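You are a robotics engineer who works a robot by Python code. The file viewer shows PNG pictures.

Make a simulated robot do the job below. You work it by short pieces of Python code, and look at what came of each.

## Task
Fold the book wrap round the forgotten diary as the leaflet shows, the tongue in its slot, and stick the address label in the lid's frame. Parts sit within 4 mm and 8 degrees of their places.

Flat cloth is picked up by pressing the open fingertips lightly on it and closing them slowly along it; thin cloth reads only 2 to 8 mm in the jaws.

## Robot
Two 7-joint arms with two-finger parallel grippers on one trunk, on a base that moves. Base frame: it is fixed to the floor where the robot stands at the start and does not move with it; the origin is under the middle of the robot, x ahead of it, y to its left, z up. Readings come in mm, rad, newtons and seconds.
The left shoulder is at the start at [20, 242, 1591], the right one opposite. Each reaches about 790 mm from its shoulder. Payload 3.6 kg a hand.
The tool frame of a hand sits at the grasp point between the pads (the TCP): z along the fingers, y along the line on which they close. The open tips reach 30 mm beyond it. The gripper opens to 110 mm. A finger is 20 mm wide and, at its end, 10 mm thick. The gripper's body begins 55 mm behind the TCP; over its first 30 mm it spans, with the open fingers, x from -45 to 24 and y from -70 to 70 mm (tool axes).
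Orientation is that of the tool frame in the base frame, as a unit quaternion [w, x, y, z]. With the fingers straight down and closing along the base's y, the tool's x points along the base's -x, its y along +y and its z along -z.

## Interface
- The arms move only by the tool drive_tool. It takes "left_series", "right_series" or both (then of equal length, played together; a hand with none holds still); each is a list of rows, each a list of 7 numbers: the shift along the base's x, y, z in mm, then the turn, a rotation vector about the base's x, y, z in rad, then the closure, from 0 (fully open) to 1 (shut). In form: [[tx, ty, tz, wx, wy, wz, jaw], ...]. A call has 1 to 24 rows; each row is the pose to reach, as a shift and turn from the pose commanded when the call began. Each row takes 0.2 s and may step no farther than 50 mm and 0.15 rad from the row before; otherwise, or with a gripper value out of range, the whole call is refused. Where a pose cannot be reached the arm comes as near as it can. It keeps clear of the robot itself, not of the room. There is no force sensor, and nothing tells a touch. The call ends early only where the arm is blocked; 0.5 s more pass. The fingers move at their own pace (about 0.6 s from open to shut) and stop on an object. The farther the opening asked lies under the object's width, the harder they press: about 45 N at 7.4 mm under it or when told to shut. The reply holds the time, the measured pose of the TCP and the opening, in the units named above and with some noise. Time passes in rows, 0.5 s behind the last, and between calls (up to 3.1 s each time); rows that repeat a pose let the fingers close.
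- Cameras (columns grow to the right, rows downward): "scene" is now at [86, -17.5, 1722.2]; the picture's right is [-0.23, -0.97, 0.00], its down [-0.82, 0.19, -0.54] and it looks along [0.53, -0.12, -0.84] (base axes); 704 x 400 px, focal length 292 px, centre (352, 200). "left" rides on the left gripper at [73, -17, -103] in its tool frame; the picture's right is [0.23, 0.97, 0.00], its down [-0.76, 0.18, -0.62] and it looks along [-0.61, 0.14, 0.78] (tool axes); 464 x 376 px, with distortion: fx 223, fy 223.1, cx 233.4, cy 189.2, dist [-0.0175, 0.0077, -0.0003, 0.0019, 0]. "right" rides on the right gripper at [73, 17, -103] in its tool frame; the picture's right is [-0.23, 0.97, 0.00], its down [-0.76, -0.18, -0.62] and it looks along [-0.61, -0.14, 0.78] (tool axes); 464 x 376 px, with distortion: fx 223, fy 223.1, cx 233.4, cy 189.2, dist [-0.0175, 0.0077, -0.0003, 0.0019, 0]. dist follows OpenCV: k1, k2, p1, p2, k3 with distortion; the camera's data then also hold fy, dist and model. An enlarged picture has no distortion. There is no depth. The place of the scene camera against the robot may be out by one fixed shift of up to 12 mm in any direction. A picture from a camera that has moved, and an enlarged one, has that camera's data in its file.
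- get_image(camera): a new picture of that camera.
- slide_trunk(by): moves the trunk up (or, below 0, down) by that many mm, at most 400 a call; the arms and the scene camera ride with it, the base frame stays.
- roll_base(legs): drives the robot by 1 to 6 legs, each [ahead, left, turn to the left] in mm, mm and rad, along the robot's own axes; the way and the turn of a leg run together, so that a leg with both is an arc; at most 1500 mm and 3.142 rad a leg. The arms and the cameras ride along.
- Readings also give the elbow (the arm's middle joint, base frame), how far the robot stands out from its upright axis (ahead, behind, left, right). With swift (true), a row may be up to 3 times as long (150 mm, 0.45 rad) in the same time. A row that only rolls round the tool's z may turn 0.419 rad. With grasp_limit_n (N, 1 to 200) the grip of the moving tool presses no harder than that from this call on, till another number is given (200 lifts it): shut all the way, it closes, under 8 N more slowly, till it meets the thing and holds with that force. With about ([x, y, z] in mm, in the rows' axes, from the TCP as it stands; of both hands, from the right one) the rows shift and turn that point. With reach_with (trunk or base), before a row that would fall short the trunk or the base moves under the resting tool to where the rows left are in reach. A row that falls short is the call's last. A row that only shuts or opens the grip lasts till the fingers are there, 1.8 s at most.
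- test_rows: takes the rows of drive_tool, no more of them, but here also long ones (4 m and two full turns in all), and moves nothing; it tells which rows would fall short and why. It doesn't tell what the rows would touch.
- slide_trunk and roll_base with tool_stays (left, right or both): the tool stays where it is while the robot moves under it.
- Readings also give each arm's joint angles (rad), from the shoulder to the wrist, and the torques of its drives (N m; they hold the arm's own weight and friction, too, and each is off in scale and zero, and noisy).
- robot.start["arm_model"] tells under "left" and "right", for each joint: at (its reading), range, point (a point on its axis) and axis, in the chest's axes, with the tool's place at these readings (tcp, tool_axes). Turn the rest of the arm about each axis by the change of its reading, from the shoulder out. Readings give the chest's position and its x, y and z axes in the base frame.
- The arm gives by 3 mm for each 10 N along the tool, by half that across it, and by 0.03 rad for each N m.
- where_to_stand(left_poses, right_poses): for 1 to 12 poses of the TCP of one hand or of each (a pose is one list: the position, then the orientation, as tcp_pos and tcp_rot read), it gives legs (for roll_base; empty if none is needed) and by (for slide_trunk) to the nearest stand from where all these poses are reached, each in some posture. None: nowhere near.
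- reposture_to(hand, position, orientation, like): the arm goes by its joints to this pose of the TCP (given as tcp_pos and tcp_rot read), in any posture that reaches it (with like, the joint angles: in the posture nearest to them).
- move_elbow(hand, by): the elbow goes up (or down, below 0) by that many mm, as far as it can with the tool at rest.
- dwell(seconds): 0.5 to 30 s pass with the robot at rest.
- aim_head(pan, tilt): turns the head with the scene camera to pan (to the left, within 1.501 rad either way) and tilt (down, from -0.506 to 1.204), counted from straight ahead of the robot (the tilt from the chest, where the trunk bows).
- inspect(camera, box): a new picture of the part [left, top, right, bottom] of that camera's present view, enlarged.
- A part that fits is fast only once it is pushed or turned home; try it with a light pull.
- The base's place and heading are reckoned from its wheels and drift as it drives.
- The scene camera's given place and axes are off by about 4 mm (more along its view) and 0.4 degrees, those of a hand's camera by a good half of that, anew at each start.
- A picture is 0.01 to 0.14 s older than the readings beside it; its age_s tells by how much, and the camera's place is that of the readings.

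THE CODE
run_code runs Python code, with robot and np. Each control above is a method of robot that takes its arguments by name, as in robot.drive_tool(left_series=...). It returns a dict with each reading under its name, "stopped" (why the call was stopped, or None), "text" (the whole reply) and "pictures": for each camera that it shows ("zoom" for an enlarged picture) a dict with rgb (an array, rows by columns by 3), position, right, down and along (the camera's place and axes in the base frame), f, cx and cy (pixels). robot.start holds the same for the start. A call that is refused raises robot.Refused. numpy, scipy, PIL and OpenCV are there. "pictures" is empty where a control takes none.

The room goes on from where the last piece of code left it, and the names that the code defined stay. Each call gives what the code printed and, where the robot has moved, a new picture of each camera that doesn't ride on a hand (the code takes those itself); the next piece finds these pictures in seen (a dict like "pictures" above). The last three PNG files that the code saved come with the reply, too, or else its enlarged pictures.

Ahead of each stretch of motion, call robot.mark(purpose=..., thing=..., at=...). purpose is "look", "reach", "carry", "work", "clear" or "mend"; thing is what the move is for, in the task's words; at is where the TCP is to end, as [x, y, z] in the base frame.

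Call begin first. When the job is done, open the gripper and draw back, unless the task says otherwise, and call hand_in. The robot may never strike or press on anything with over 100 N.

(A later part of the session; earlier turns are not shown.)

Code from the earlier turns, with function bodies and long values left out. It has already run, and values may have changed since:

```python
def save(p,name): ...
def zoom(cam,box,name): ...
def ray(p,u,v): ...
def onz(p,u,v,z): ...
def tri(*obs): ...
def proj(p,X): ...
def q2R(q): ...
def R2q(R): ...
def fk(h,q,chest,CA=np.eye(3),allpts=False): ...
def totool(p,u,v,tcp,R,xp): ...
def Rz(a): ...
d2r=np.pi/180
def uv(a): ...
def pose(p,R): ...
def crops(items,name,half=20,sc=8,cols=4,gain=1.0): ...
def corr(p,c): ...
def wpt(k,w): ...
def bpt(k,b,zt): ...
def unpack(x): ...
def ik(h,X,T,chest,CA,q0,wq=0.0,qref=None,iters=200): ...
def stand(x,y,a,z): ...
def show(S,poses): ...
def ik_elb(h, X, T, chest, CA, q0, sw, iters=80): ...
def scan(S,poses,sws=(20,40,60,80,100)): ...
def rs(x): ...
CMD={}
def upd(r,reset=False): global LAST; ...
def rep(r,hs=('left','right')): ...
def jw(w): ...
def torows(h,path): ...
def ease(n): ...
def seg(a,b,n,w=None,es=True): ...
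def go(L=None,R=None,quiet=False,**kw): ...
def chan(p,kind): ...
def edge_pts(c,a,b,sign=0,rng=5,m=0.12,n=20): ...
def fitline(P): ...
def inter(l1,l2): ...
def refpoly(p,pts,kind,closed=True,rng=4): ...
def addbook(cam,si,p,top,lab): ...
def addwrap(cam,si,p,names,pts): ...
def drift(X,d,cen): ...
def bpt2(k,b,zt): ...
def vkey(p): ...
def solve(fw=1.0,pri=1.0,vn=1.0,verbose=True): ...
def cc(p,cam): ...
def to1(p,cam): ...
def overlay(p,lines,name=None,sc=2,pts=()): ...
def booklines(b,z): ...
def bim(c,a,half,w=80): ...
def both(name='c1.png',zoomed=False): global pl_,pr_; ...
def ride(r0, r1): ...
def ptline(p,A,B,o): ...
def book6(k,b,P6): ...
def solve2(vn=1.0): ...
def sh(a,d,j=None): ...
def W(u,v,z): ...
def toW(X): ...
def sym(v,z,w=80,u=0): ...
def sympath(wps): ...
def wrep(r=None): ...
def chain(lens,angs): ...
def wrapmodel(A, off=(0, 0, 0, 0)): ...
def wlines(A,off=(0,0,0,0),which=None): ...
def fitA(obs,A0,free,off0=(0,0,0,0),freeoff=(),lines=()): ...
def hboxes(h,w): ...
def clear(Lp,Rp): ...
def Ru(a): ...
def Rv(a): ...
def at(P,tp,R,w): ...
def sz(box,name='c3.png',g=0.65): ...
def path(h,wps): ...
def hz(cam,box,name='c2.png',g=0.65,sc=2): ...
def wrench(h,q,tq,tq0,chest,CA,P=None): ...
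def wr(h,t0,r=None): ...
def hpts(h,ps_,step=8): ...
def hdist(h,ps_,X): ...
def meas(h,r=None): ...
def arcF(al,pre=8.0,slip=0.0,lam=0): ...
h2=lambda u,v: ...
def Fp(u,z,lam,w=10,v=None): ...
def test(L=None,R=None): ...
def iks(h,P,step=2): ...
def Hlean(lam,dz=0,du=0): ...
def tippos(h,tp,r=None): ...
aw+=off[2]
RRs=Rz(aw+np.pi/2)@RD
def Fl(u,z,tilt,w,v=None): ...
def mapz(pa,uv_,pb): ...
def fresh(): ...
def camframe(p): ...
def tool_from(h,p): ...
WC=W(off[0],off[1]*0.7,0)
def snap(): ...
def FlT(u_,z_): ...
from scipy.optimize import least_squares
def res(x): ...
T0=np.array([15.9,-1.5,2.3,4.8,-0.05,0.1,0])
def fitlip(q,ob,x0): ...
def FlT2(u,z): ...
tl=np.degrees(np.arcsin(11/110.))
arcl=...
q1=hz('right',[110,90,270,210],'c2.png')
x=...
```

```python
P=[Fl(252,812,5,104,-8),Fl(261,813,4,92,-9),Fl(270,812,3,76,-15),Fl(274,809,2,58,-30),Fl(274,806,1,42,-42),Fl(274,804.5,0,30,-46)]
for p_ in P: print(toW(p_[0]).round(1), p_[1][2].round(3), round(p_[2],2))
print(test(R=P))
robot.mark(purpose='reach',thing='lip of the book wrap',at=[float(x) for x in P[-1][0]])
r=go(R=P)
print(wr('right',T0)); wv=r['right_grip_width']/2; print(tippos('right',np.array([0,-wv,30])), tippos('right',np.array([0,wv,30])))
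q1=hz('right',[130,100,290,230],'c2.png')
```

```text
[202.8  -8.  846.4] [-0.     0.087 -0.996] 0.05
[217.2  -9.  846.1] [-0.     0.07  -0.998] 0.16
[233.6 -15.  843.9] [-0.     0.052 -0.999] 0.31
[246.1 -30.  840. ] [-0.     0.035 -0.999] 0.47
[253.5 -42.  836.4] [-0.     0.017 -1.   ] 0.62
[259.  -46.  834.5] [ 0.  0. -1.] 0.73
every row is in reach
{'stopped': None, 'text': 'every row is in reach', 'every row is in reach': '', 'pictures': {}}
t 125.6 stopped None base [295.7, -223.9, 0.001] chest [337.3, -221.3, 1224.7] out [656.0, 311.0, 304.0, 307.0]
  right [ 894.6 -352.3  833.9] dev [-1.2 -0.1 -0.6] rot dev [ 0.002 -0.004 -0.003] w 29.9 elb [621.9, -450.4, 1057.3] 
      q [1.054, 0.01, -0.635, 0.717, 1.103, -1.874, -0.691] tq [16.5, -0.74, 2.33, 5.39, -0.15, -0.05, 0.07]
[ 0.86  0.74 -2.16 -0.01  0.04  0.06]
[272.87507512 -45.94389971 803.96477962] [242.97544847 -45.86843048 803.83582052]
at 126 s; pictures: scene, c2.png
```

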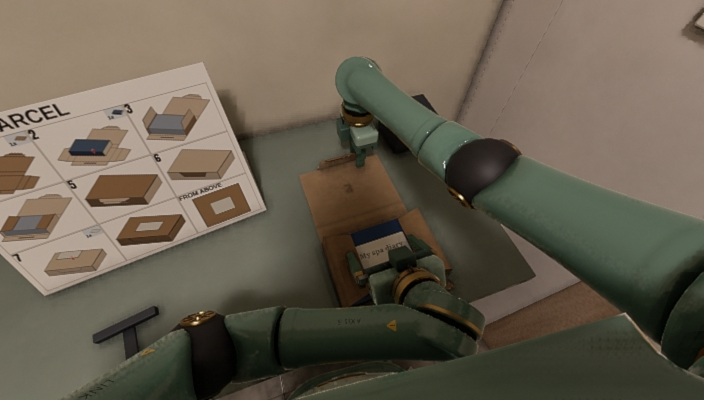

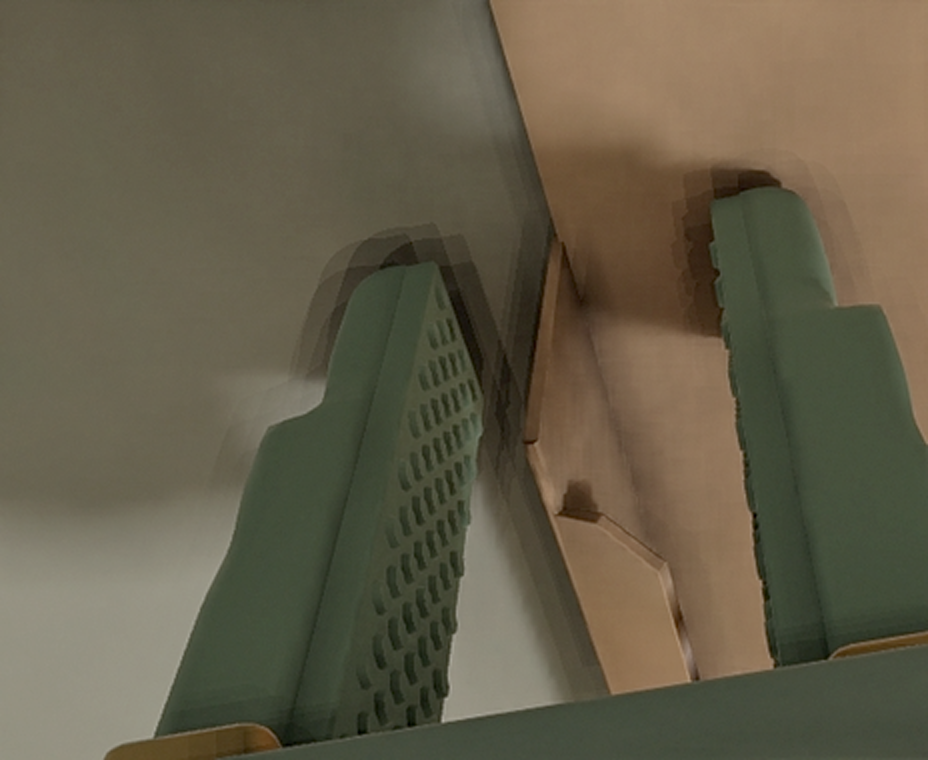

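```python
x=fitlip(q1,{'lip0R':(558,238),'lip1R':(531,441),'ton0R':(560,513),'ton1R':(603,517),'ton2R':(666,567)},[0,74,80,-4,0,0.01])
p,R=meas('right')[:2]
for tp in [(10,-15,30),(-10,-15,30),(10,15,30),(-10,15,30),(-10,15,11),(-10,-15,11)]:
    X=p+R@np.array(tp,float)
    print(tp, toW(X).round(1), (np.array(proj(q1,X))*2).round(0))
```

```text
[ 0.7   76.463 75.347 -4.524 -1.834  0.003] [ 0.1  1.1  1.9 -1.1 -0.3  0.1 -2.   1.1  0.3 -0.8 -0.2 -2.  -1.9  0. ]
{'lip0R': [257.2, -54.5, 802.4], 'ton0R': [262.1, -32.6, 823.9], 'ton2R': [251.2, -27.3, 829.5]}
(10, -15, 30) [272.9 -55.9 804. ] [420. 263.]
(-10, -15, 30) [273.  -35.9 804. ] [471. 408.]
(10, 15, 30) [242.9 -55.9 803.8] [681. 208.]
(-10, 15, 30) [243.  -35.9 803.8] [712. 360.]
(-10, 15, 11) [242.9 -35.9 822.8] [724. 452.]
(-10, -15, 11) [272.9 -36.  823. ] [457. 502.]
at 126 s; pictures: none, as the robot has not moved
```

```python
uB=70.3; VP=-47.3
def lidend(tb,tl_):
    a=np.radians(tb); f=np.radians(tb+tl_)
    return np.array([uB+40.8*np.cos(a)+148.9*np.cos(f), 800.6+40.8*np.sin(a)+148.9*np.sin(f)])
def Fpin(tb,tl_,tau,w=0,back=0):
    e=lidend(tb,tl_); t=np.radians(90+tau); c=e+(34.2+back)*np.array([np.cos(t),np.sin(t)])
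    R=Fl(0,0,-tau,110,0)[1]
    return (W(c[0],VP,c[1]),R,jw(w))
print(toW(Fpin(0,0,0)[0]), Fpin(0,0,10)[1][:,2])
P1=[Fpin(0,0,0,14),Fpin(0,0,0,0)]
P2=[Fpin(0,2,0),Fpin(0,7,0),Fpin(2,14,0),Fpin(8,21,0)]
P3=[Fpin(17,25,0),Fpin(28,26,2),Fpin(39,26,5),Fpin(49,26,8),Fpin(56,26,10)]
print(test(R=P1+P2+P3)['text'])
print(clear(CMD['left'],P3[-1]))
robot.mark(purpose='reach',thing='lip of the book wrap',at=[float(x) for x in P1[-1][0]])
r=go(R=P1,grasp_limit_n=30)
print(wr('right',T0))
q1=hz('right',[130,100,290,230],'c2.png')
```

```text
[260.  -47.3 834.8] [ 0.1725974   0.01907428 -0.98480775]
every row is in reach
every row is in reach
Traceback (most recent call last):
  File "code122", line 15, in <module>
    print(clear(CMD['left'],P3[-1]))
          ~~~~~^^^^^^^^^^^^^^^^^^^^
  File "code55", line 21, in clear
    l=Lp[min(i,len(Lp)-1)]; r_=Rp[min(i,len(Rp)-1)]; o.append(round(float(hdist('left',l,hpts('right',r_)).min())))
                                                                                         ~~~~^^^^^^^^^^^^
  File "code65", line 9, in hpts
    return np.vstack(out)@ps_[1].T+ps_[0]
           ~~~~~~~~~~~~~~^~~~~~~~~
ValueError: matmul: Input operand 1 does not have enough dimensions (has 0, gufunc core with signature (n?,k),(k,m?)->(n?,m?) requires 1)
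at 126 s; pictures: scene
```

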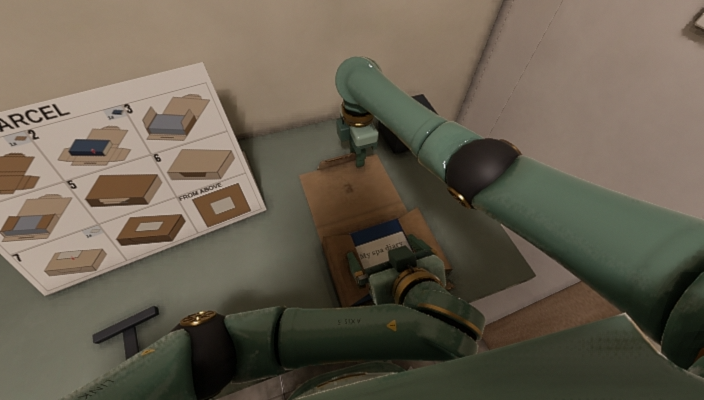

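```python
print(clear([CMD['left']],P1+P2+P3))
o=iks('right',P1+P2+P3)
print(o)
```

```text
hand-hand [181, 181, 182, 185, 191, 199, 192, 178, 163, 149, 136]
None
0 [ 1.07  0.   -0.64  0.67  1.1  -1.85 -0.72] 0.0 elb [ 625. -446. 1062.] wr [ 897. -353. 1025.]
2 [ 1.07  0.01 -0.63  0.7   1.11 -1.88 -0.7 ] 0.0 elb [ 625. -448. 1062.] wr [ 897. -353. 1030.]
4 [ 1.04  0.04 -0.58  0.88  1.2  -2.1  -0.55] 0.0 elb [ 621. -458. 1055.] wr [ 891. -354. 1067.]
6 [ 0.97  0.07 -0.47  1.26  1.58 -2.69 -0.07] 0.0 elb [ 609. -471. 1038.] wr [ 857. -358. 1136.]
8 [ 1.01  0.35 -0.73  1.71  2.09 -2.81  0.42] 0.0 elb [ 604. -551. 1052.] wr [ 783. -366. 1185.]
10 [ 1.02  0.51 -0.82  2.02  2.16 -2.74  0.6 ] 0.0 elb [ 591. -596. 1063.] wr [ 713. -374. 1203.]
None
at 126 s; pictures: none, as the robot has not moved
```

```python
print([np.round(j['range'],2).tolist() for j in robot.start['arm_model']['right']['joints']] if 'joints' in robot.start['arm_model']['right'] else robot.start['arm_model']['right'].keys())
robot.mark(purpose='work',thing='lid of the book wrap',at=[float(x) for x in P2[-1][0]])
r=go(R=P1+[P1[-1]]+P2,grasp_limit_n=30)
print(wr('right',T0))
q1=hz('right',[130,100,290,230],'c2.png')
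ps=sz([230,90,450,260],'c3.png')
```

```text
dict_keys(['at', 'range', 'point', 'axis', 'slides', 'tcp', 'tool_axes'])
t 128.2 stopped None base [295.7, -223.9, 0.001] chest [337.4, -221.6, 1224.7] out [640.0, 311.0, 304.0, 314.0]
  right [ 879.  -354.5  913.4] dev [1.  1.  0.7] rot dev [ 0.002 -0.01   0.003] w 0.7 elb [617.5, -465.2, 1046.1] 
      q [1.007, 0.052, -0.52, 1.084, 1.325, -2.36, -0.356] tq [15.85, -3.0, 2.36, 5.08, 0.44, 0.32, 0.06]
[ 1.96 -1.86 -1.37  0.   -0.02  0.06]
at 128 s; pictures: scene, c2.png, c3.png
```

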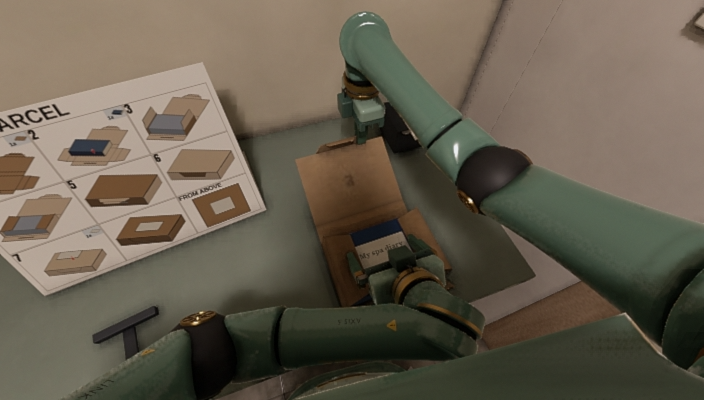

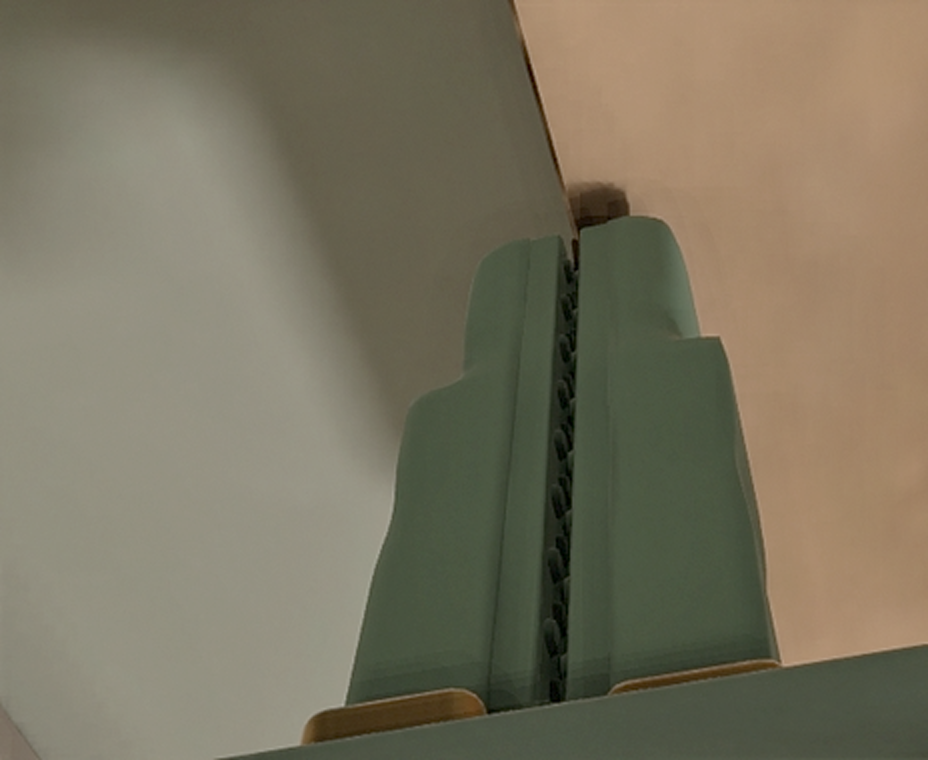

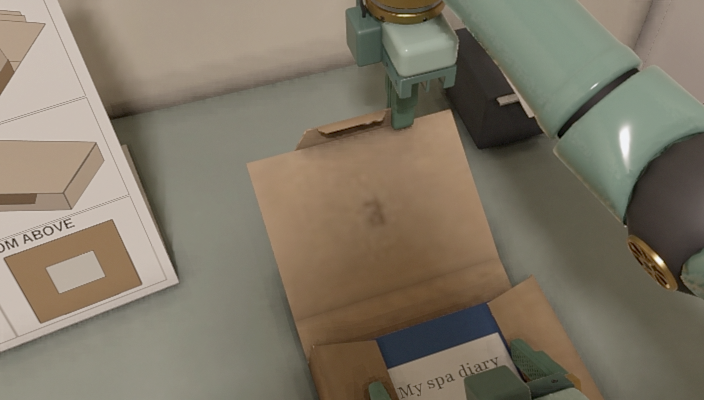

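```python
print(np.round(robot.start['arm_model']['right']['range'],2).tolist())
P3=[Fpin(17,25,0),Fpin(28,26,2),Fpin(39,26,5),Fpin(49,26,8),Fpin(58,26,11)]
P4=[Fpin(52,24,9),Fpin(44,20,6),Fpin(36,17,3),Fpin(31,14,1)]
print(test(R=P3+P4)['text'])
robot.mark(purpose='work',thing='lid of the book wrap',at=[float(x) for x in P3[-1][0]])
r=go(R=P3)
print(wr('right',T0)); wrep()
ps=sz([230,20,470,260],'c3.png')
both('c1.png')
```

```text
[[-1.15, 2.97], [-0.4, 2.57], [-2.57, 2.57], [0.03, 2.51], [-2.86, 2.86], [-2.86, 2.86], [-3.0, 3.0]]
every row is in reach
every row is in reach
t 129.7 stopped None base [295.7, -223.9, 0.001] chest [337.9, -221.5, 1223.5] out [489.0, 311.0, 304.0, 473.0]
  right [ 739.3 -371.4 1016.4] dev [ 0.4 -0.5 -0.5] rot dev [-0.005 -0.01   0.002] w 0.7 elb [596.3, -619.9, 1093.0] 
      q [1.134, 0.604, -0.981, 2.073, 2.03, -2.459, 0.468] tq [11.41, 0.09, 5.23, 1.84, 0.48, 0.67, 0.13]
[-2.01  3.3   1.56 -1.02 -0.82  0.03]
left in wrap frame [-16.9  -0.5 863.7] cmd [-14.5  -0.2 857.2]
right in wrap frame [ 101.3  -47.9 1016.4] cmd [ 101.   -47.3 1016.9]
at 130 s; pictures: scene, c3.png, c1.png
```

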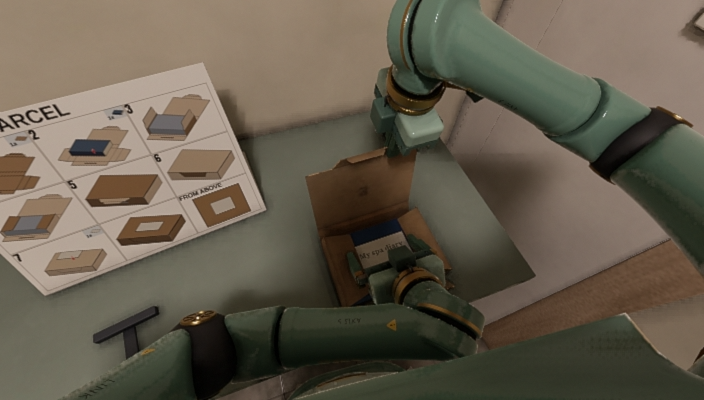

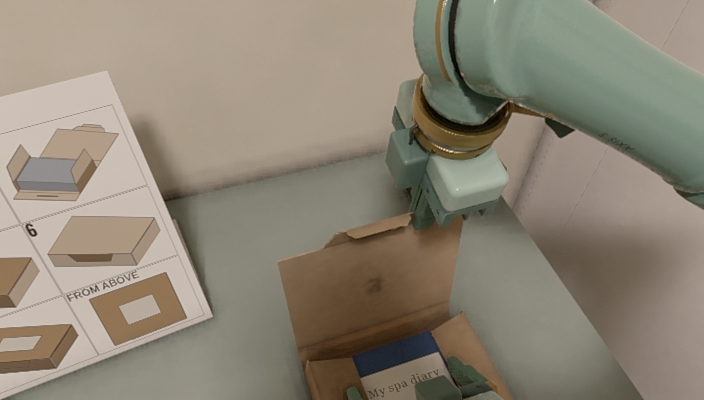

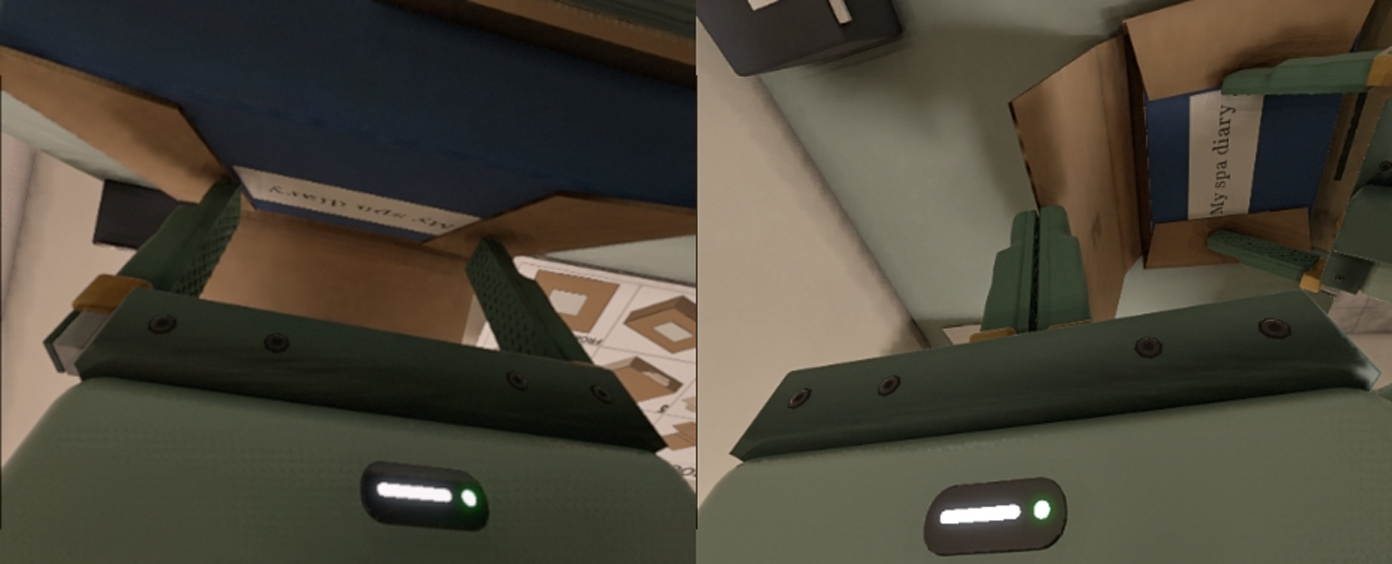

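```python
I3=(np.zeros(3),np.eye(3),jw(0))
hp=hpts('right',I3); print(hp.shape)
for z0,z1 in [(0,31),(-30,0),(-56,-30),(-86,-56),(-125,-86),(-160,-125),(-260,-160)]:
    m=(hp[:,2]>z0)&(hp[:,2]<=z1)
    if m.any(): print((z0,z1),hp[m].min(0).round(0),hp[m].max(0).round(0))
print(Ru(0.5)@np.array([0,0,-1.]), RRs.round(2))
for c in [(1003,-439),(1014,-556),(905,-566),(895,-449),(870,-541),(865,-481)]: print(toW(np.array([*c,871.])).round(0))
```

```text
(1392, 3)
(0, 31) [-11. -15.   3.] [11. 15. 30.]
(-30, 0) [-11. -15. -30.] [11. 15. -5.]
(-56, -30) [-46. -70. -55.] [ 24.  70. -38.]
(-86, -56) [-46. -70. -84.] [ 92.  70. -64.]
(-125, -86) [ -46.  -70. -124.] [ 92.  70. -89.]
(-160, -125) [ -42.  -42. -155.] [  60.   42. -125.]
(-260, -160) [ -42.  -42. -235.] [  42.   42. -165.]
[-0.0526622   0.47652444 -0.87758256] [[ 0.11 -0.99  0.  ]
 [-0.99 -0.11  0.  ]
 [ 0.    0.   -1.  ]]
[ 356. -144.  871.]
[ 354. -262.  871.]
[ 245. -259.  871.]
[ 248. -142.  871.]
[ 213. -231.  871.]
[ 214. -171.  871.]
at 130 s; pictures: none, as the robot has not moved
```

```python
def Fs(u,v,z,al=42,w=0,tv=0):
    R=Rv(np.radians(tv))@Ru(np.radians(al))@RRs
    return at(W(u,v,z),np.array([0,0,30.]),R,w)
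def toWs(X):
    c,s=np.cos(aw),np.sin(aw); d=X[:,:2]-np.array(WC[:2])
    return np.c_[d[:,0]*c+d[:,1]*s,-d[:,0]*s+d[:,1]*c,X[:,2]]
print(toWs(np.array([CMD['right'][0]])),toW(CMD['right'][0]))
def dbox(X,lo,hi):
    d=np.maximum(np.maximum(np.array(lo)-X,X-np.array(hi)),0); return np.linalg.norm(d,axis=1).min()
def ddisp(h,ps_):
    X=toWs(hpts(h,ps_)); return round(min(dbox(X,(245,-262,790),(356,-142,872)),dbox(X,(213,-231,860),(250,-171,873))))
def dlid(h,ps_,tb,tl_,ub=70.3):
    # signed distance of the hand from the lid's outer face (only points over the lid)
    X=toWs(hpts(h,ps_)); a=np.radians(tb); f=np.radians(tb+tl_)
    o=np.array([ub+40.8*np.cos(a),800.6+40.8*np.sin(a)]); e=np.array([np.cos(f),np.sin(f)]); n=np.array([np.sin(f),-np.cos(f)])
    d=X[:,[0,2]]-o; s=d@e; t=d@n-1
    ds=np.maximum(np.maximum(-s,s-149),0); dv=np.maximum(np.abs(X[:,1])-99.5,0)
    D=np.sqrt(ds**2+dv**2+t**2)*np.where((t<0)&(ds+dv==0),-1,1); i=D.argmin()
    return round(D[i],1),round(s[i]),round(X[i,1])
P4=[Fpin(52,24,9),Fpin(44,20,6),Fpin(36,17,3),Fpin(30,13,1)]
P5=[Fpin(29,12,1,22,4),Fpin(28,12,1,36,22)]
e=toW(P5[-1][0]); print(e)
P6=[Fs(212,-62,956,6,25),Fs(210,-88,952,14,10),Fs(207,-112,938,22,0),Fs(204,-126,914,30,0),Fs(201,-128,886,37,0),Fs(199,-124,862,42,0)]
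for p_ in P6: print(toW(p_[0]).round(0),ddisp('right',p_),dlid('right',p_,26,11),dlid('right',p_,30,14))
print(test(R=P4+P5+P6)['text'])
iks('right',P4+P5+P6)
```

```text
[[ 100.95932652  -47.3        1016.85632222]] [ 100.95932652  -47.3        1016.85632222]
[219.40745413 -47.3        971.65695531]
[212. -65. 986.] 109 (np.float64(-61.2), 149, -62) (np.float64(33.1), 179, -72)
[210. -95. 981.] 92 (np.float64(42.3), 173, -98) (np.float64(25.8), 168, -98)
[ 207. -123.  966.] 71 (np.float64(34.4), 160, -112) (np.float64(18.6), 164, -103)
[ 204. -141.  940.] 49 (np.float64(24.5), 146, -117) (np.float64(18.1), 139, -117)
[ 201. -146.  910.] 32 (np.float64(20.7), 127, -120) (np.float64(21.7), 111, -120)
[ 199. -144.  884.] 17 (np.float64(19.0), 96, -117) (np.float64(28.3), 93, -117)
every row is in reach
every row is in reach
0 [ 1.13  0.55 -0.96  1.94  2.02 -2.47  0.39] 0.0 elb [ 603. -605. 1090.] wr [ 734. -371. 1199.]
2 [ 1.11  0.35 -0.86  1.52  1.89 -2.47  0.12] 0.0 elb [ 620. -551. 1075.] wr [ 819. -362. 1167.]
4 [ 1.1   0.25 -0.8   1.31  1.75 -2.43 -0.05] 0.0 elb [ 625. -521. 1069.] wr [ 852. -358. 1146.]
6 [ 1.13  0.33 -0.75  1.36  1.93 -2.47 -0.03] 0.0 elb [ 624. -546. 1080.] wr [ 853. -396. 1175.]
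8 [ 0.98  0.42 -0.49  1.31  1.95 -2.34 -0.34] 0.0 elb [ 595. -579. 1053.] wr [ 860. -505. 1142.]
10 [ 0.86  0.39 -0.28  1.11  1.93 -2.22 -0.69] 0.0 elb [ 575. -575. 1025.] wr [ 862. -572. 1062.]
11 [ 0.83  0.36 -0.22  1.01  1.91 -2.17 -0.83] 0.0 elb [ 572. -567. 1018.] wr [ 861. -583. 1025.]
at 130 s; pictures: scene
```

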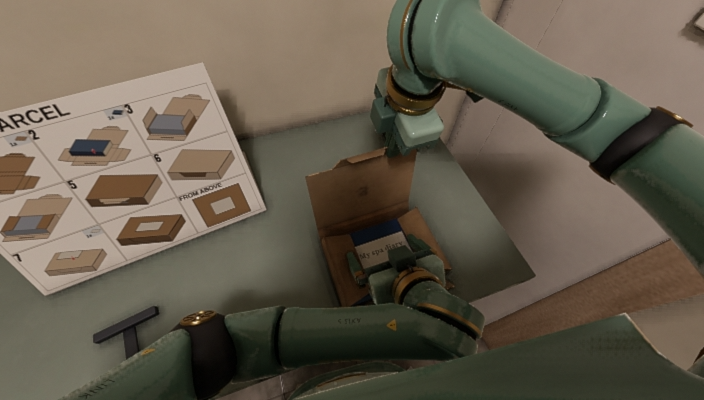

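```python
robot.mark(purpose='reach',thing='lid of the book wrap',at=[float(x) for x in P6[-1][0]])
r=go(R=P4+[Fpin(29.5,12.5,1,14,0)]+P5+P6)
ps=sz([230,60,470,260],'c3.png')
both('c1.png')
```

```text
t 133.5 stopped None base [295.7, -223.9, 0.001] chest [339.4, -221.8, 1223.9] out [627.0, 311.0, 304.0, 419.0]
  right [ 849.3 -456.9  882.8] dev [ 2.4 -0.6 -1.5] rot dev [-0.001 -0.001 -0.001] w 0.0 elb [572.4, -570.8, 1023.4] 
      q [0.845, 0.379, -0.272, 0.993, 1.925, -2.117, -0.857] tq [15.24, 4.35, 3.34, 4.96, 0.66, 0.25, 0.08]
at 134 s; pictures: scene, c3.png, c1.png
```

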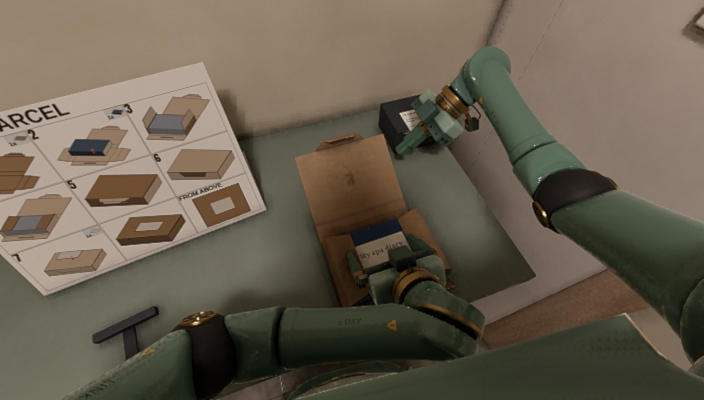

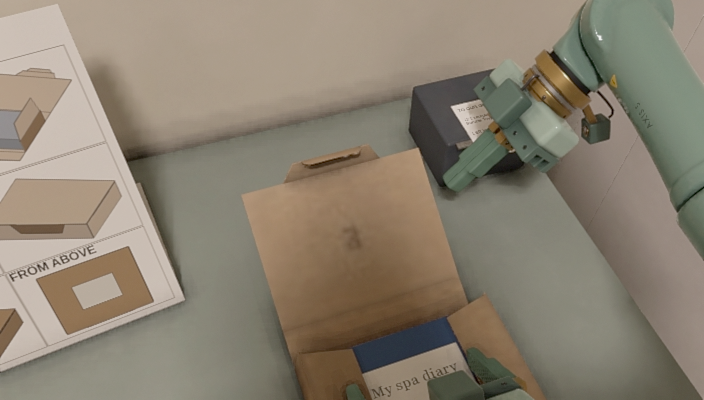

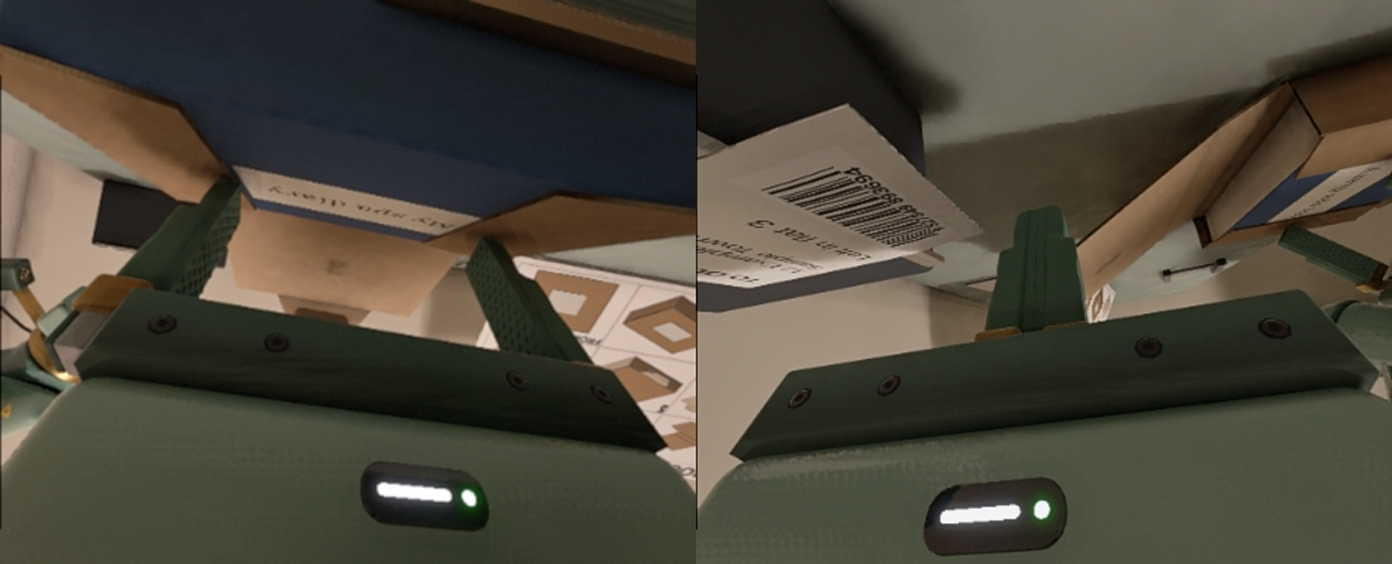

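```python
ps=sz([280,120,420,200],'c3.png')
lab1=hz('right',[0,40,200,220],'c2.png')
lab1full=pr_
ql=hz('left',[130,120,330,230],'c1.png')
```

```text
at 134 s; pictures: c3.png, c2.png, c1.png
```

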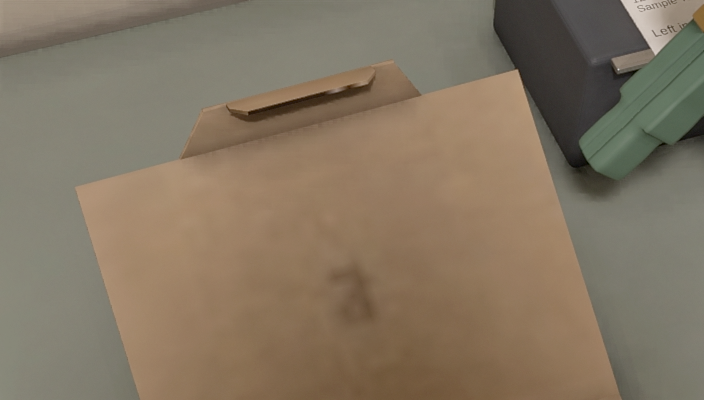

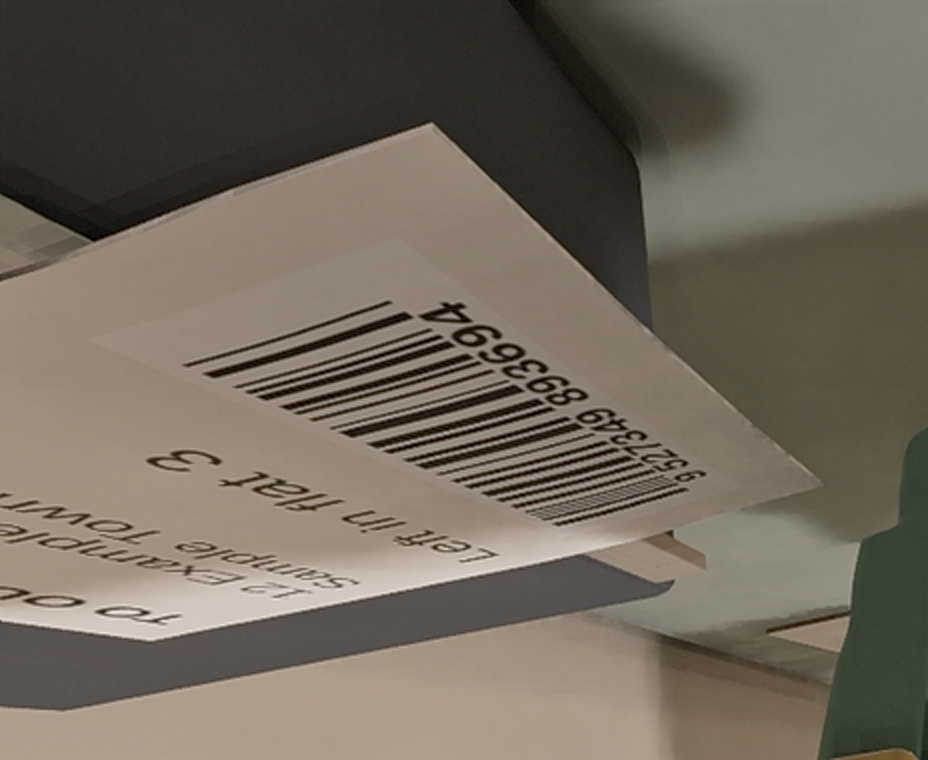

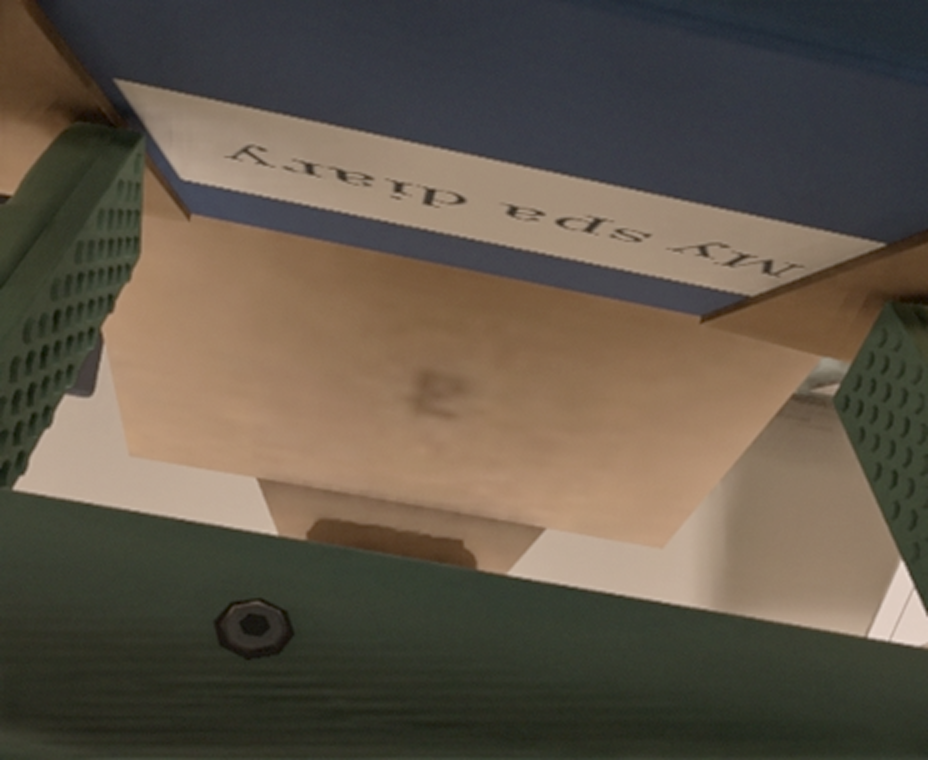

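```python
obs=[(ps,'lidFL',(77,188)),(ps,'lidFR',(518,70)),(ps,'lip0L',(181,158)),(ps,'lip0R',(421,96)),(ps,'lip1L',(202,110)),(ps,'lip1R',(394,62)),(ps,'ton2L',(248,113)),(ps,'ton2R',(371,82)),
(ql,'lidFR',h2(129,455)),(ql,'lidFL',h2(663,548)),(ql,'lip0R',h2(256,478)),(ql,'lip0L',h2(545,527))]
def fit2(obs,A0,free,off0,sig=(1.5,1.5,0.005),pr=True):
    def res(x):
        A=list(A0)
        for i,k in enumerate(free): A[k]=x[i]
        off=x[len(free):]
        M=wrapmodel(A,(*off,0)); r=[]
        for p_,k,v in obs: r+=list(np.array(proj(p_,M[k]))-np.array(v))
        r+=[(off[i]-off0[i])/sig[i] for i in range(3)]
        return np.array(r)
    s=least_squares(res,[A0[k] for k in free]+list(off0))
    A=list(A0)
    for i,k in enumerate(free): A[k]=round(s.x[i],1)
    off=s.x[len(free):]
    if pr: print(A,off.round(3),'\n',res(s.x).round(1))
    return A,(*off,0)
A,off=fit2(obs,[100.9,80,78,100,44,26,8,76,79],[5,6,7,8],(-4,0,0.008))
M=wrapmodel(A,off); print({k:toW(M[k]).round(1).tolist() for k in ['lidFR','lidFL','backR','baseFR']})
lp=[onz(lab1,h2(432,124),871),onz(lab1,h2(821,485),871),onz(lab1,h2(154,640),871)] if False else None
```

```text
[100.9, 80, 78, 100, 44, np.float64(29.5), np.float64(-0.2), np.float64(54.3), np.float64(76.7)] [-3.993 -0.765  0.01 ] 
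 [-2.4 -0.9  1.  -0.1  1.2  0.7  0.2 -0.3  0.6  0.7  1.3 -1.  -0.7  0.6 -1.4 -0.3 -1.2 -0.2  0.5 -0.5  0.3 -0.5  0.4 -0.2  0.  -0.5  0.5]
{'lidFR': [234.3, -97.9, 893.6], 'lidFL': [232.2, 101.3, 893.6], 'backR': [104.4, -99.8, 820.7], 'baseFR': [68.9, -100.1, 800.6]}
at 134 s; pictures: none, as the robot has not moved
```

```python
Pin=[Fs(204,-110,845,40),Fs(205,-91,841,38)]
for p_ in Pin: print(ddisp('right',p_),dlid('right',p_,29.5,0),dlid('right',p_,24,7))
# raise, wrap shifted by dw
st=[(203,-90,850,38,0),(198,-89,864,39,5),(190,-87,877,40,15),(180,-86,886,41,28),(170,-85,890,42,39),(160,-84,890,42,45)]
Pup=[Fs(*s_[:4]) for s_ in st]
H0=tuple(CMD['left']); du=W(1,0,0)-W(0,0,0)
Hup=[(H0[0]+du*s_[4],H0[1],0.0) for s_ in st]
for s_,p_ in zip(st,Pup):
    # lid angle at touch, supposing back:lid = 1.4:1 beyond rest
    for t in np.arange(0,100,0.5):
        d=dlid('right',p_,27+t*0.58,3+t*0.42,70.3+s_[4])
        if d[0]>=0.3: break
    print(s_,ddisp('right',p_),'phi',30+t,d)
print(test(L=[H0]*2+Hup,R=Pin+Pup)['text'])
print(clear([H0]*2+Hup,Pin+Pup))
```

```text
16 (np.float64(13.0), 95, -108) (np.float64(11.9), 95, -108)
7 (np.float64(-1.8), 97, -99) (np.float64(-3.2), 97, -99)
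(203, -90, 850, 38, 0) 13 phi 35.5 (np.float64(0.4), 100, -98)
(198, -89, 864, 39, 5) 25 phi 43.5 (np.float64(0.6), 101, -97)
(190, -87, 877, 40, 15) 38 phi 54.0 (np.float64(1.0), 97, -96)
(180, -86, 886, 41, 28) 50 phi 66.0 (np.float64(1.2), 92, -95)
(170, -85, 890, 42, 39) 57 phi 76.5 (np.float64(0.5), 87, -95)
(160, -84, 890, 42, 45) 65 phi 85.5 (np.float64(0.9), 88, -99)
every row is in reach
every row is in reach
hand-hand [165, 155, 158, 158, 153, 135, 116, 102]
None
at 134 s; pictures: scene
```

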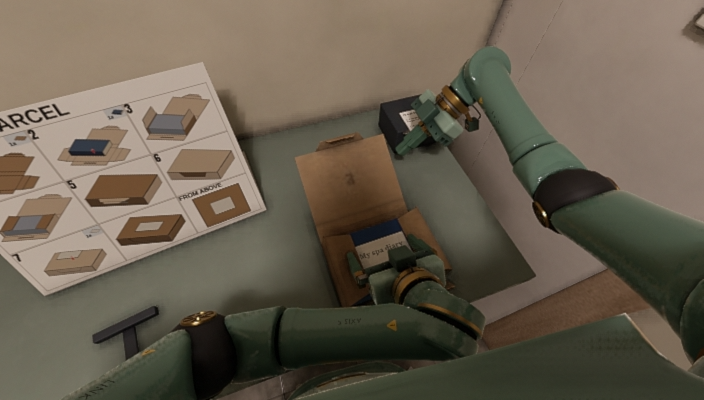

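```python
Pin=[Fs(204,-110,846,40),Fs(205,-91,843,38)]
robot.mark(purpose='work',thing='lid of the book wrap',at=[float(x) for x in Pup[-1][0]])
r=go(L=[H0]*2+Hup,R=Pin+Pup)
wrep()
ps=sz([270,100,450,290],'c3.png')
both('c1.png')
```

```text
t 135.5 stopped None base [295.7, -223.9, 0.001] chest [338.1, -221.2, 1223.1] out [579.0, 311.0, 303.0, 435.0]
  left [ 660.2 -332.6  863.1] dev [-3.4 -0.8  5.9] rot dev [ 0.006 -0.015 -0.016] w 109.2 elb [542.8, -57.8, 978.9] 
      q [0.77, -0.157, -1.639, 1.581, 0.618, -2.299, 2.491] tq [3.88, -0.65, 3.34, -1.01, 1.8, 1.5, 0.53]
  right [ 804.5 -420.5  912. ] dev [ 0.7  0.3 -0.3] rot dev [-0.003 -0.004 -0.004] w 0.0 elb [536.2, -590.1, 993.8] 
      q [0.689, 0.438, -0.3, 1.401, 2.014, -2.126, -0.581] tq [12.98, 3.07, 3.08, 4.56, 0.79, 0.31, 0.05]
left in wrap frame [ 27.   -0.6 863.1] cmd [ 30.5  -0.2 857.2]
right in wrap frame [ 160.7 -103.8  912. ] cmd [ 160.  -104.1  912.3]
at 136 s; pictures: scene, c3.png, c1.png
```

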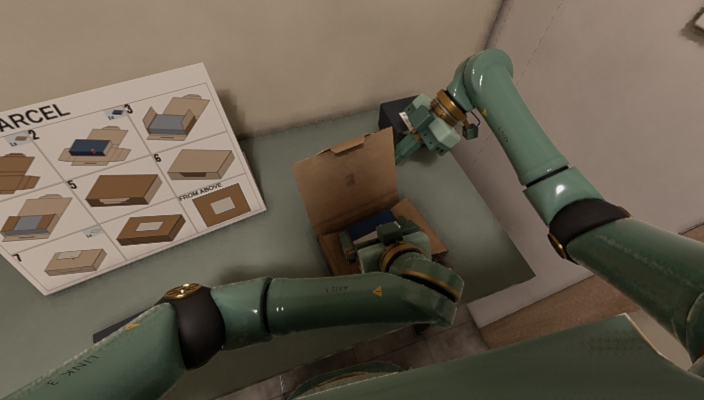

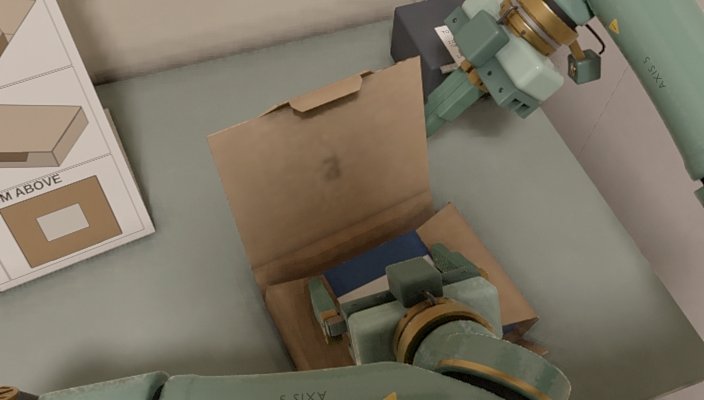

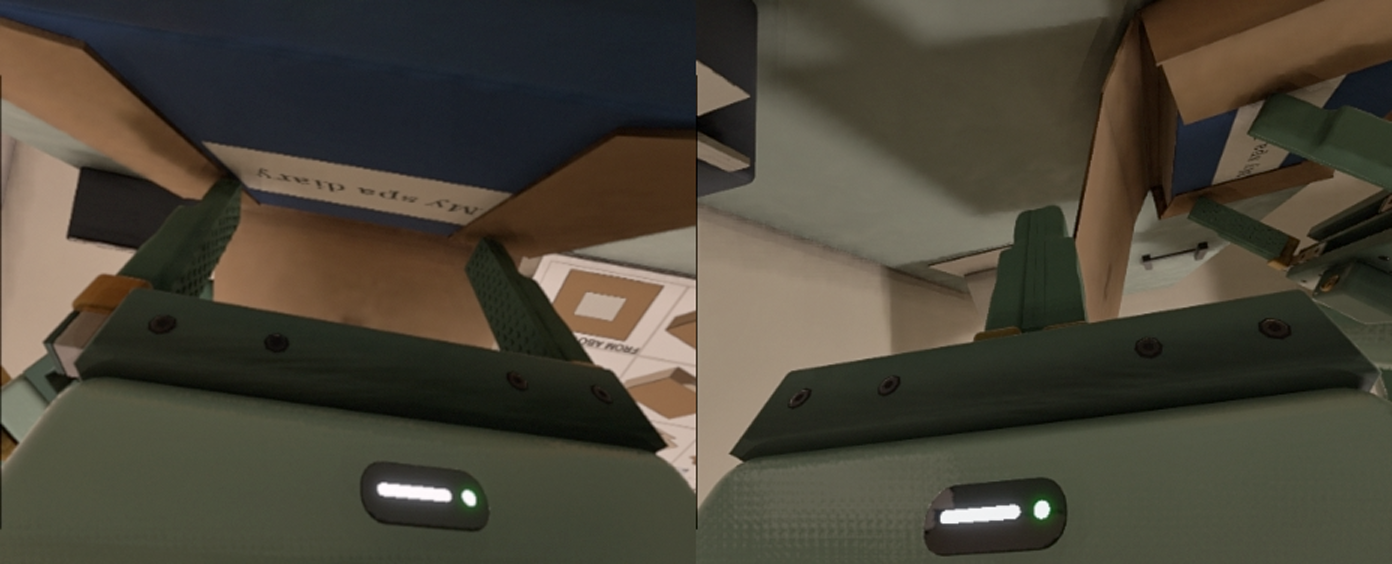

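```python
ps=sz([280,120,460,280],'c3.png')
qr=hz('right',[264,0,464,164],'c2.png')
ql=hz('left',[0,0,464,200],'c1.png')
```

```text
at 136 s; pictures: c3.png, c2.png, c1.png
```

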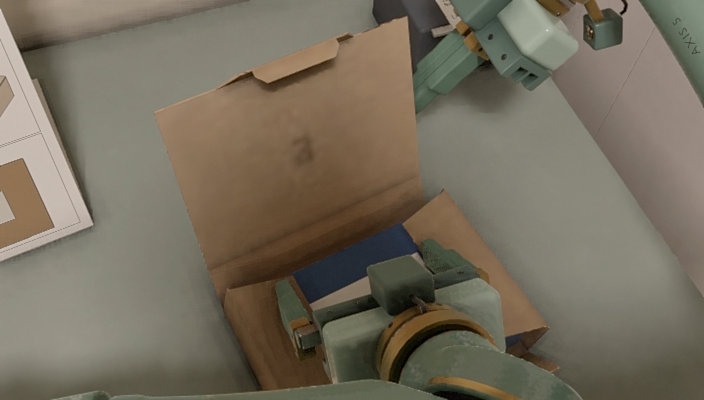

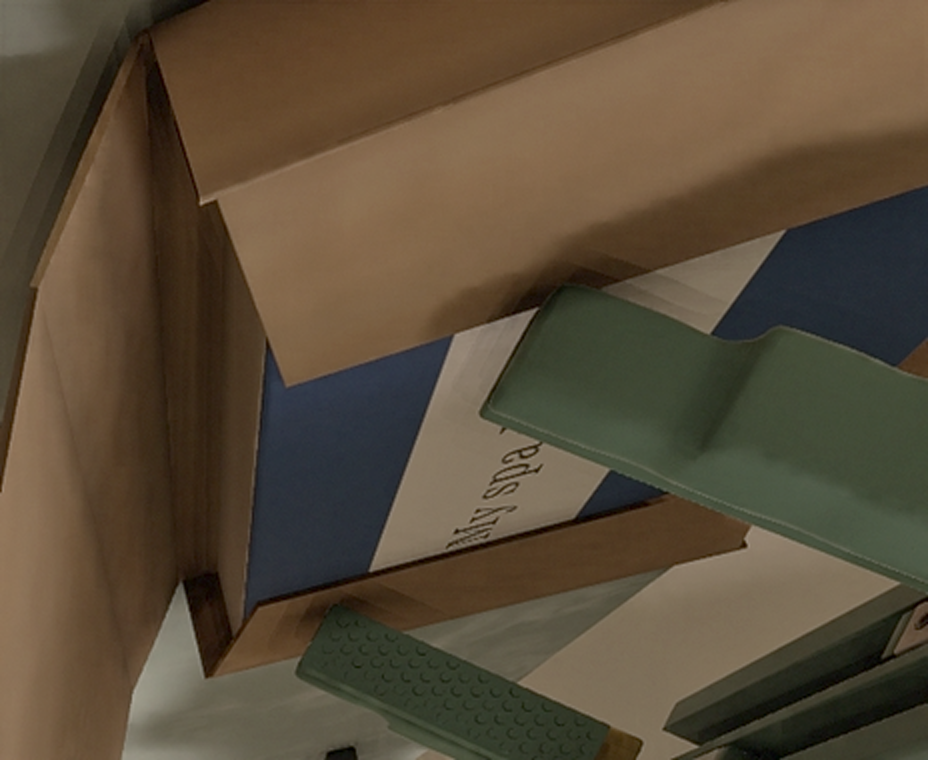

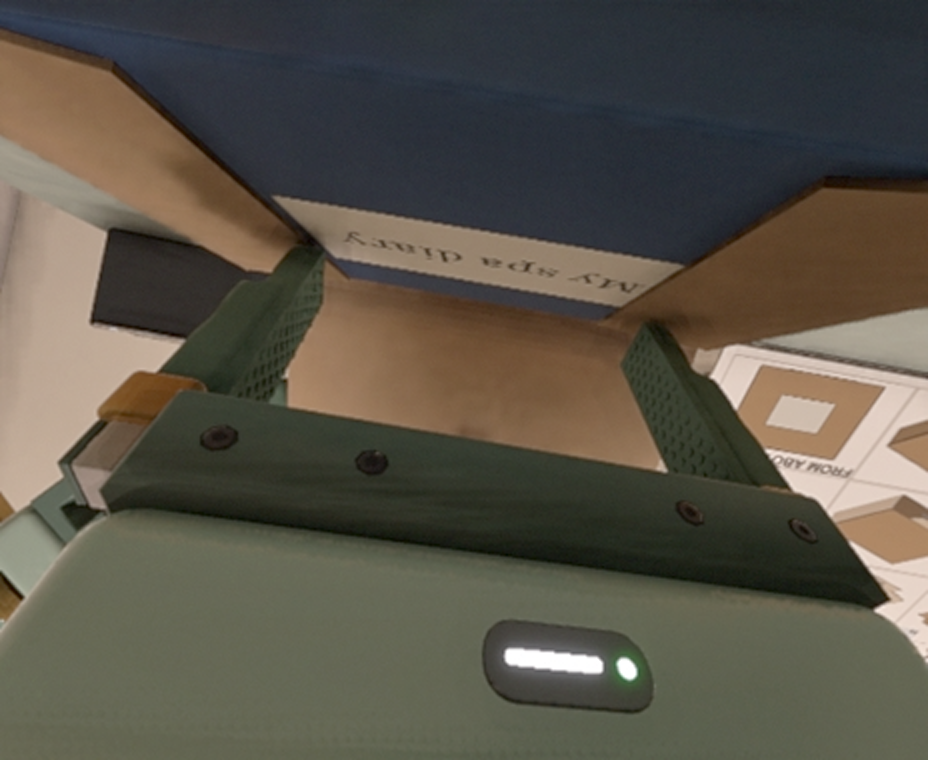

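```python
obs=[(ps,'lidFL',(155,113)),(ps,'lidFR',(407,17)),(ps,'sideRF',(443,190)),(ps,'sideRN',(550,327)),(ps,'sideLF',(226,291)),(ps,'ton2L',(270,84)),(ps,'ton2R',(335,59)),(ps,'frontR',(559,367)),
(qr,'baseFR',h2(147,36)),(qr,'sideRF',h2(203,202)),(qr,'flapRF',h2(286,386)),(qr,'backR',h2(35,288)),(qr,'sideLF',h2(208,676)),(qr,'baseFL',h2(184,580)),(qr,'flapLF',h2(259,603)),(qr,'backL',h2(133,690)),(qr,'sideLN',h2(746,545)),
(ql,'flapRN',h2(112,66)),(ql,'flapRF',h2(347,279)),(ql,'flapLN',h2(826,183)),(ql,'flapLF',h2(605,320))]
A,off=fit2(obs,[100.9,80,78,100,44,55,20,54,77],[0,1,2,3,4,5,6,7],(30,0,0.1),sig=(50,50,1))
M=wrapmodel(A,off); print({k:toW(M[k]).round(1).tolist() for k in ['lidFR','lidFL','backR','baseFR','flapRF','flapRN','flapLF','flapLN']})
for tp in [(10,55,30),(10,65,30),(10,-55,30),(10,-65,30)]: print(tp,tippos('left',np.array(tp)).round(1))
```

```text
[np.float64(103.7), np.float64(72.7), np.float64(78.6), np.float64(98.7), np.float64(49.2), np.float64(57.0), np.float64(12.7), np.float64(53.2), 77] [13.546 -4.197  0.149] 
 [-1.7  2.1 -0.1  0.1 -1.1  0.6 -2.5  3.3  2.8 -1.  -3.2  1.4  1.4 -0.8 -0.5  0.1 -1.6 -3.6 -2.9  0.1 -0.9  5.1  0.2  0.1 -2.7 -1.2 -2.5  0.2 -0.6  4.8 -1.
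  2.4 -2.  -2.1 -3.9 -4.3  1.8  0.1  2.2 -2.7 -3.5  1.6 -0.3 -0.1  0. ]
{'lidFR': [172.5, -81.0, 974.5], 'lidFL': [142.9, 116.0, 974.5], 'backR': [121.5, -89.2, 834.8], 'baseFR': [99.5, -92.5, 800.6], 'flapRF': [79.4, -52.9, 839.1], 'flapRN': [-35.1, -70.1, 839.1], 'flapLF': [64.6, 45.9, 839.5], 'flapLN': [-50.0, 28.7, 839.5]}
(10, 55, 30) [ 45.4  54.  836.7]
(10, 65, 30) [ 45.6  64.  836.7]
(10, -55, 30) [ 42.5 -55.9 836.2]
(10, -65, 30) [ 42.3 -65.9 836.1]
at 136 s; pictures: none, as the robot has not moved
```

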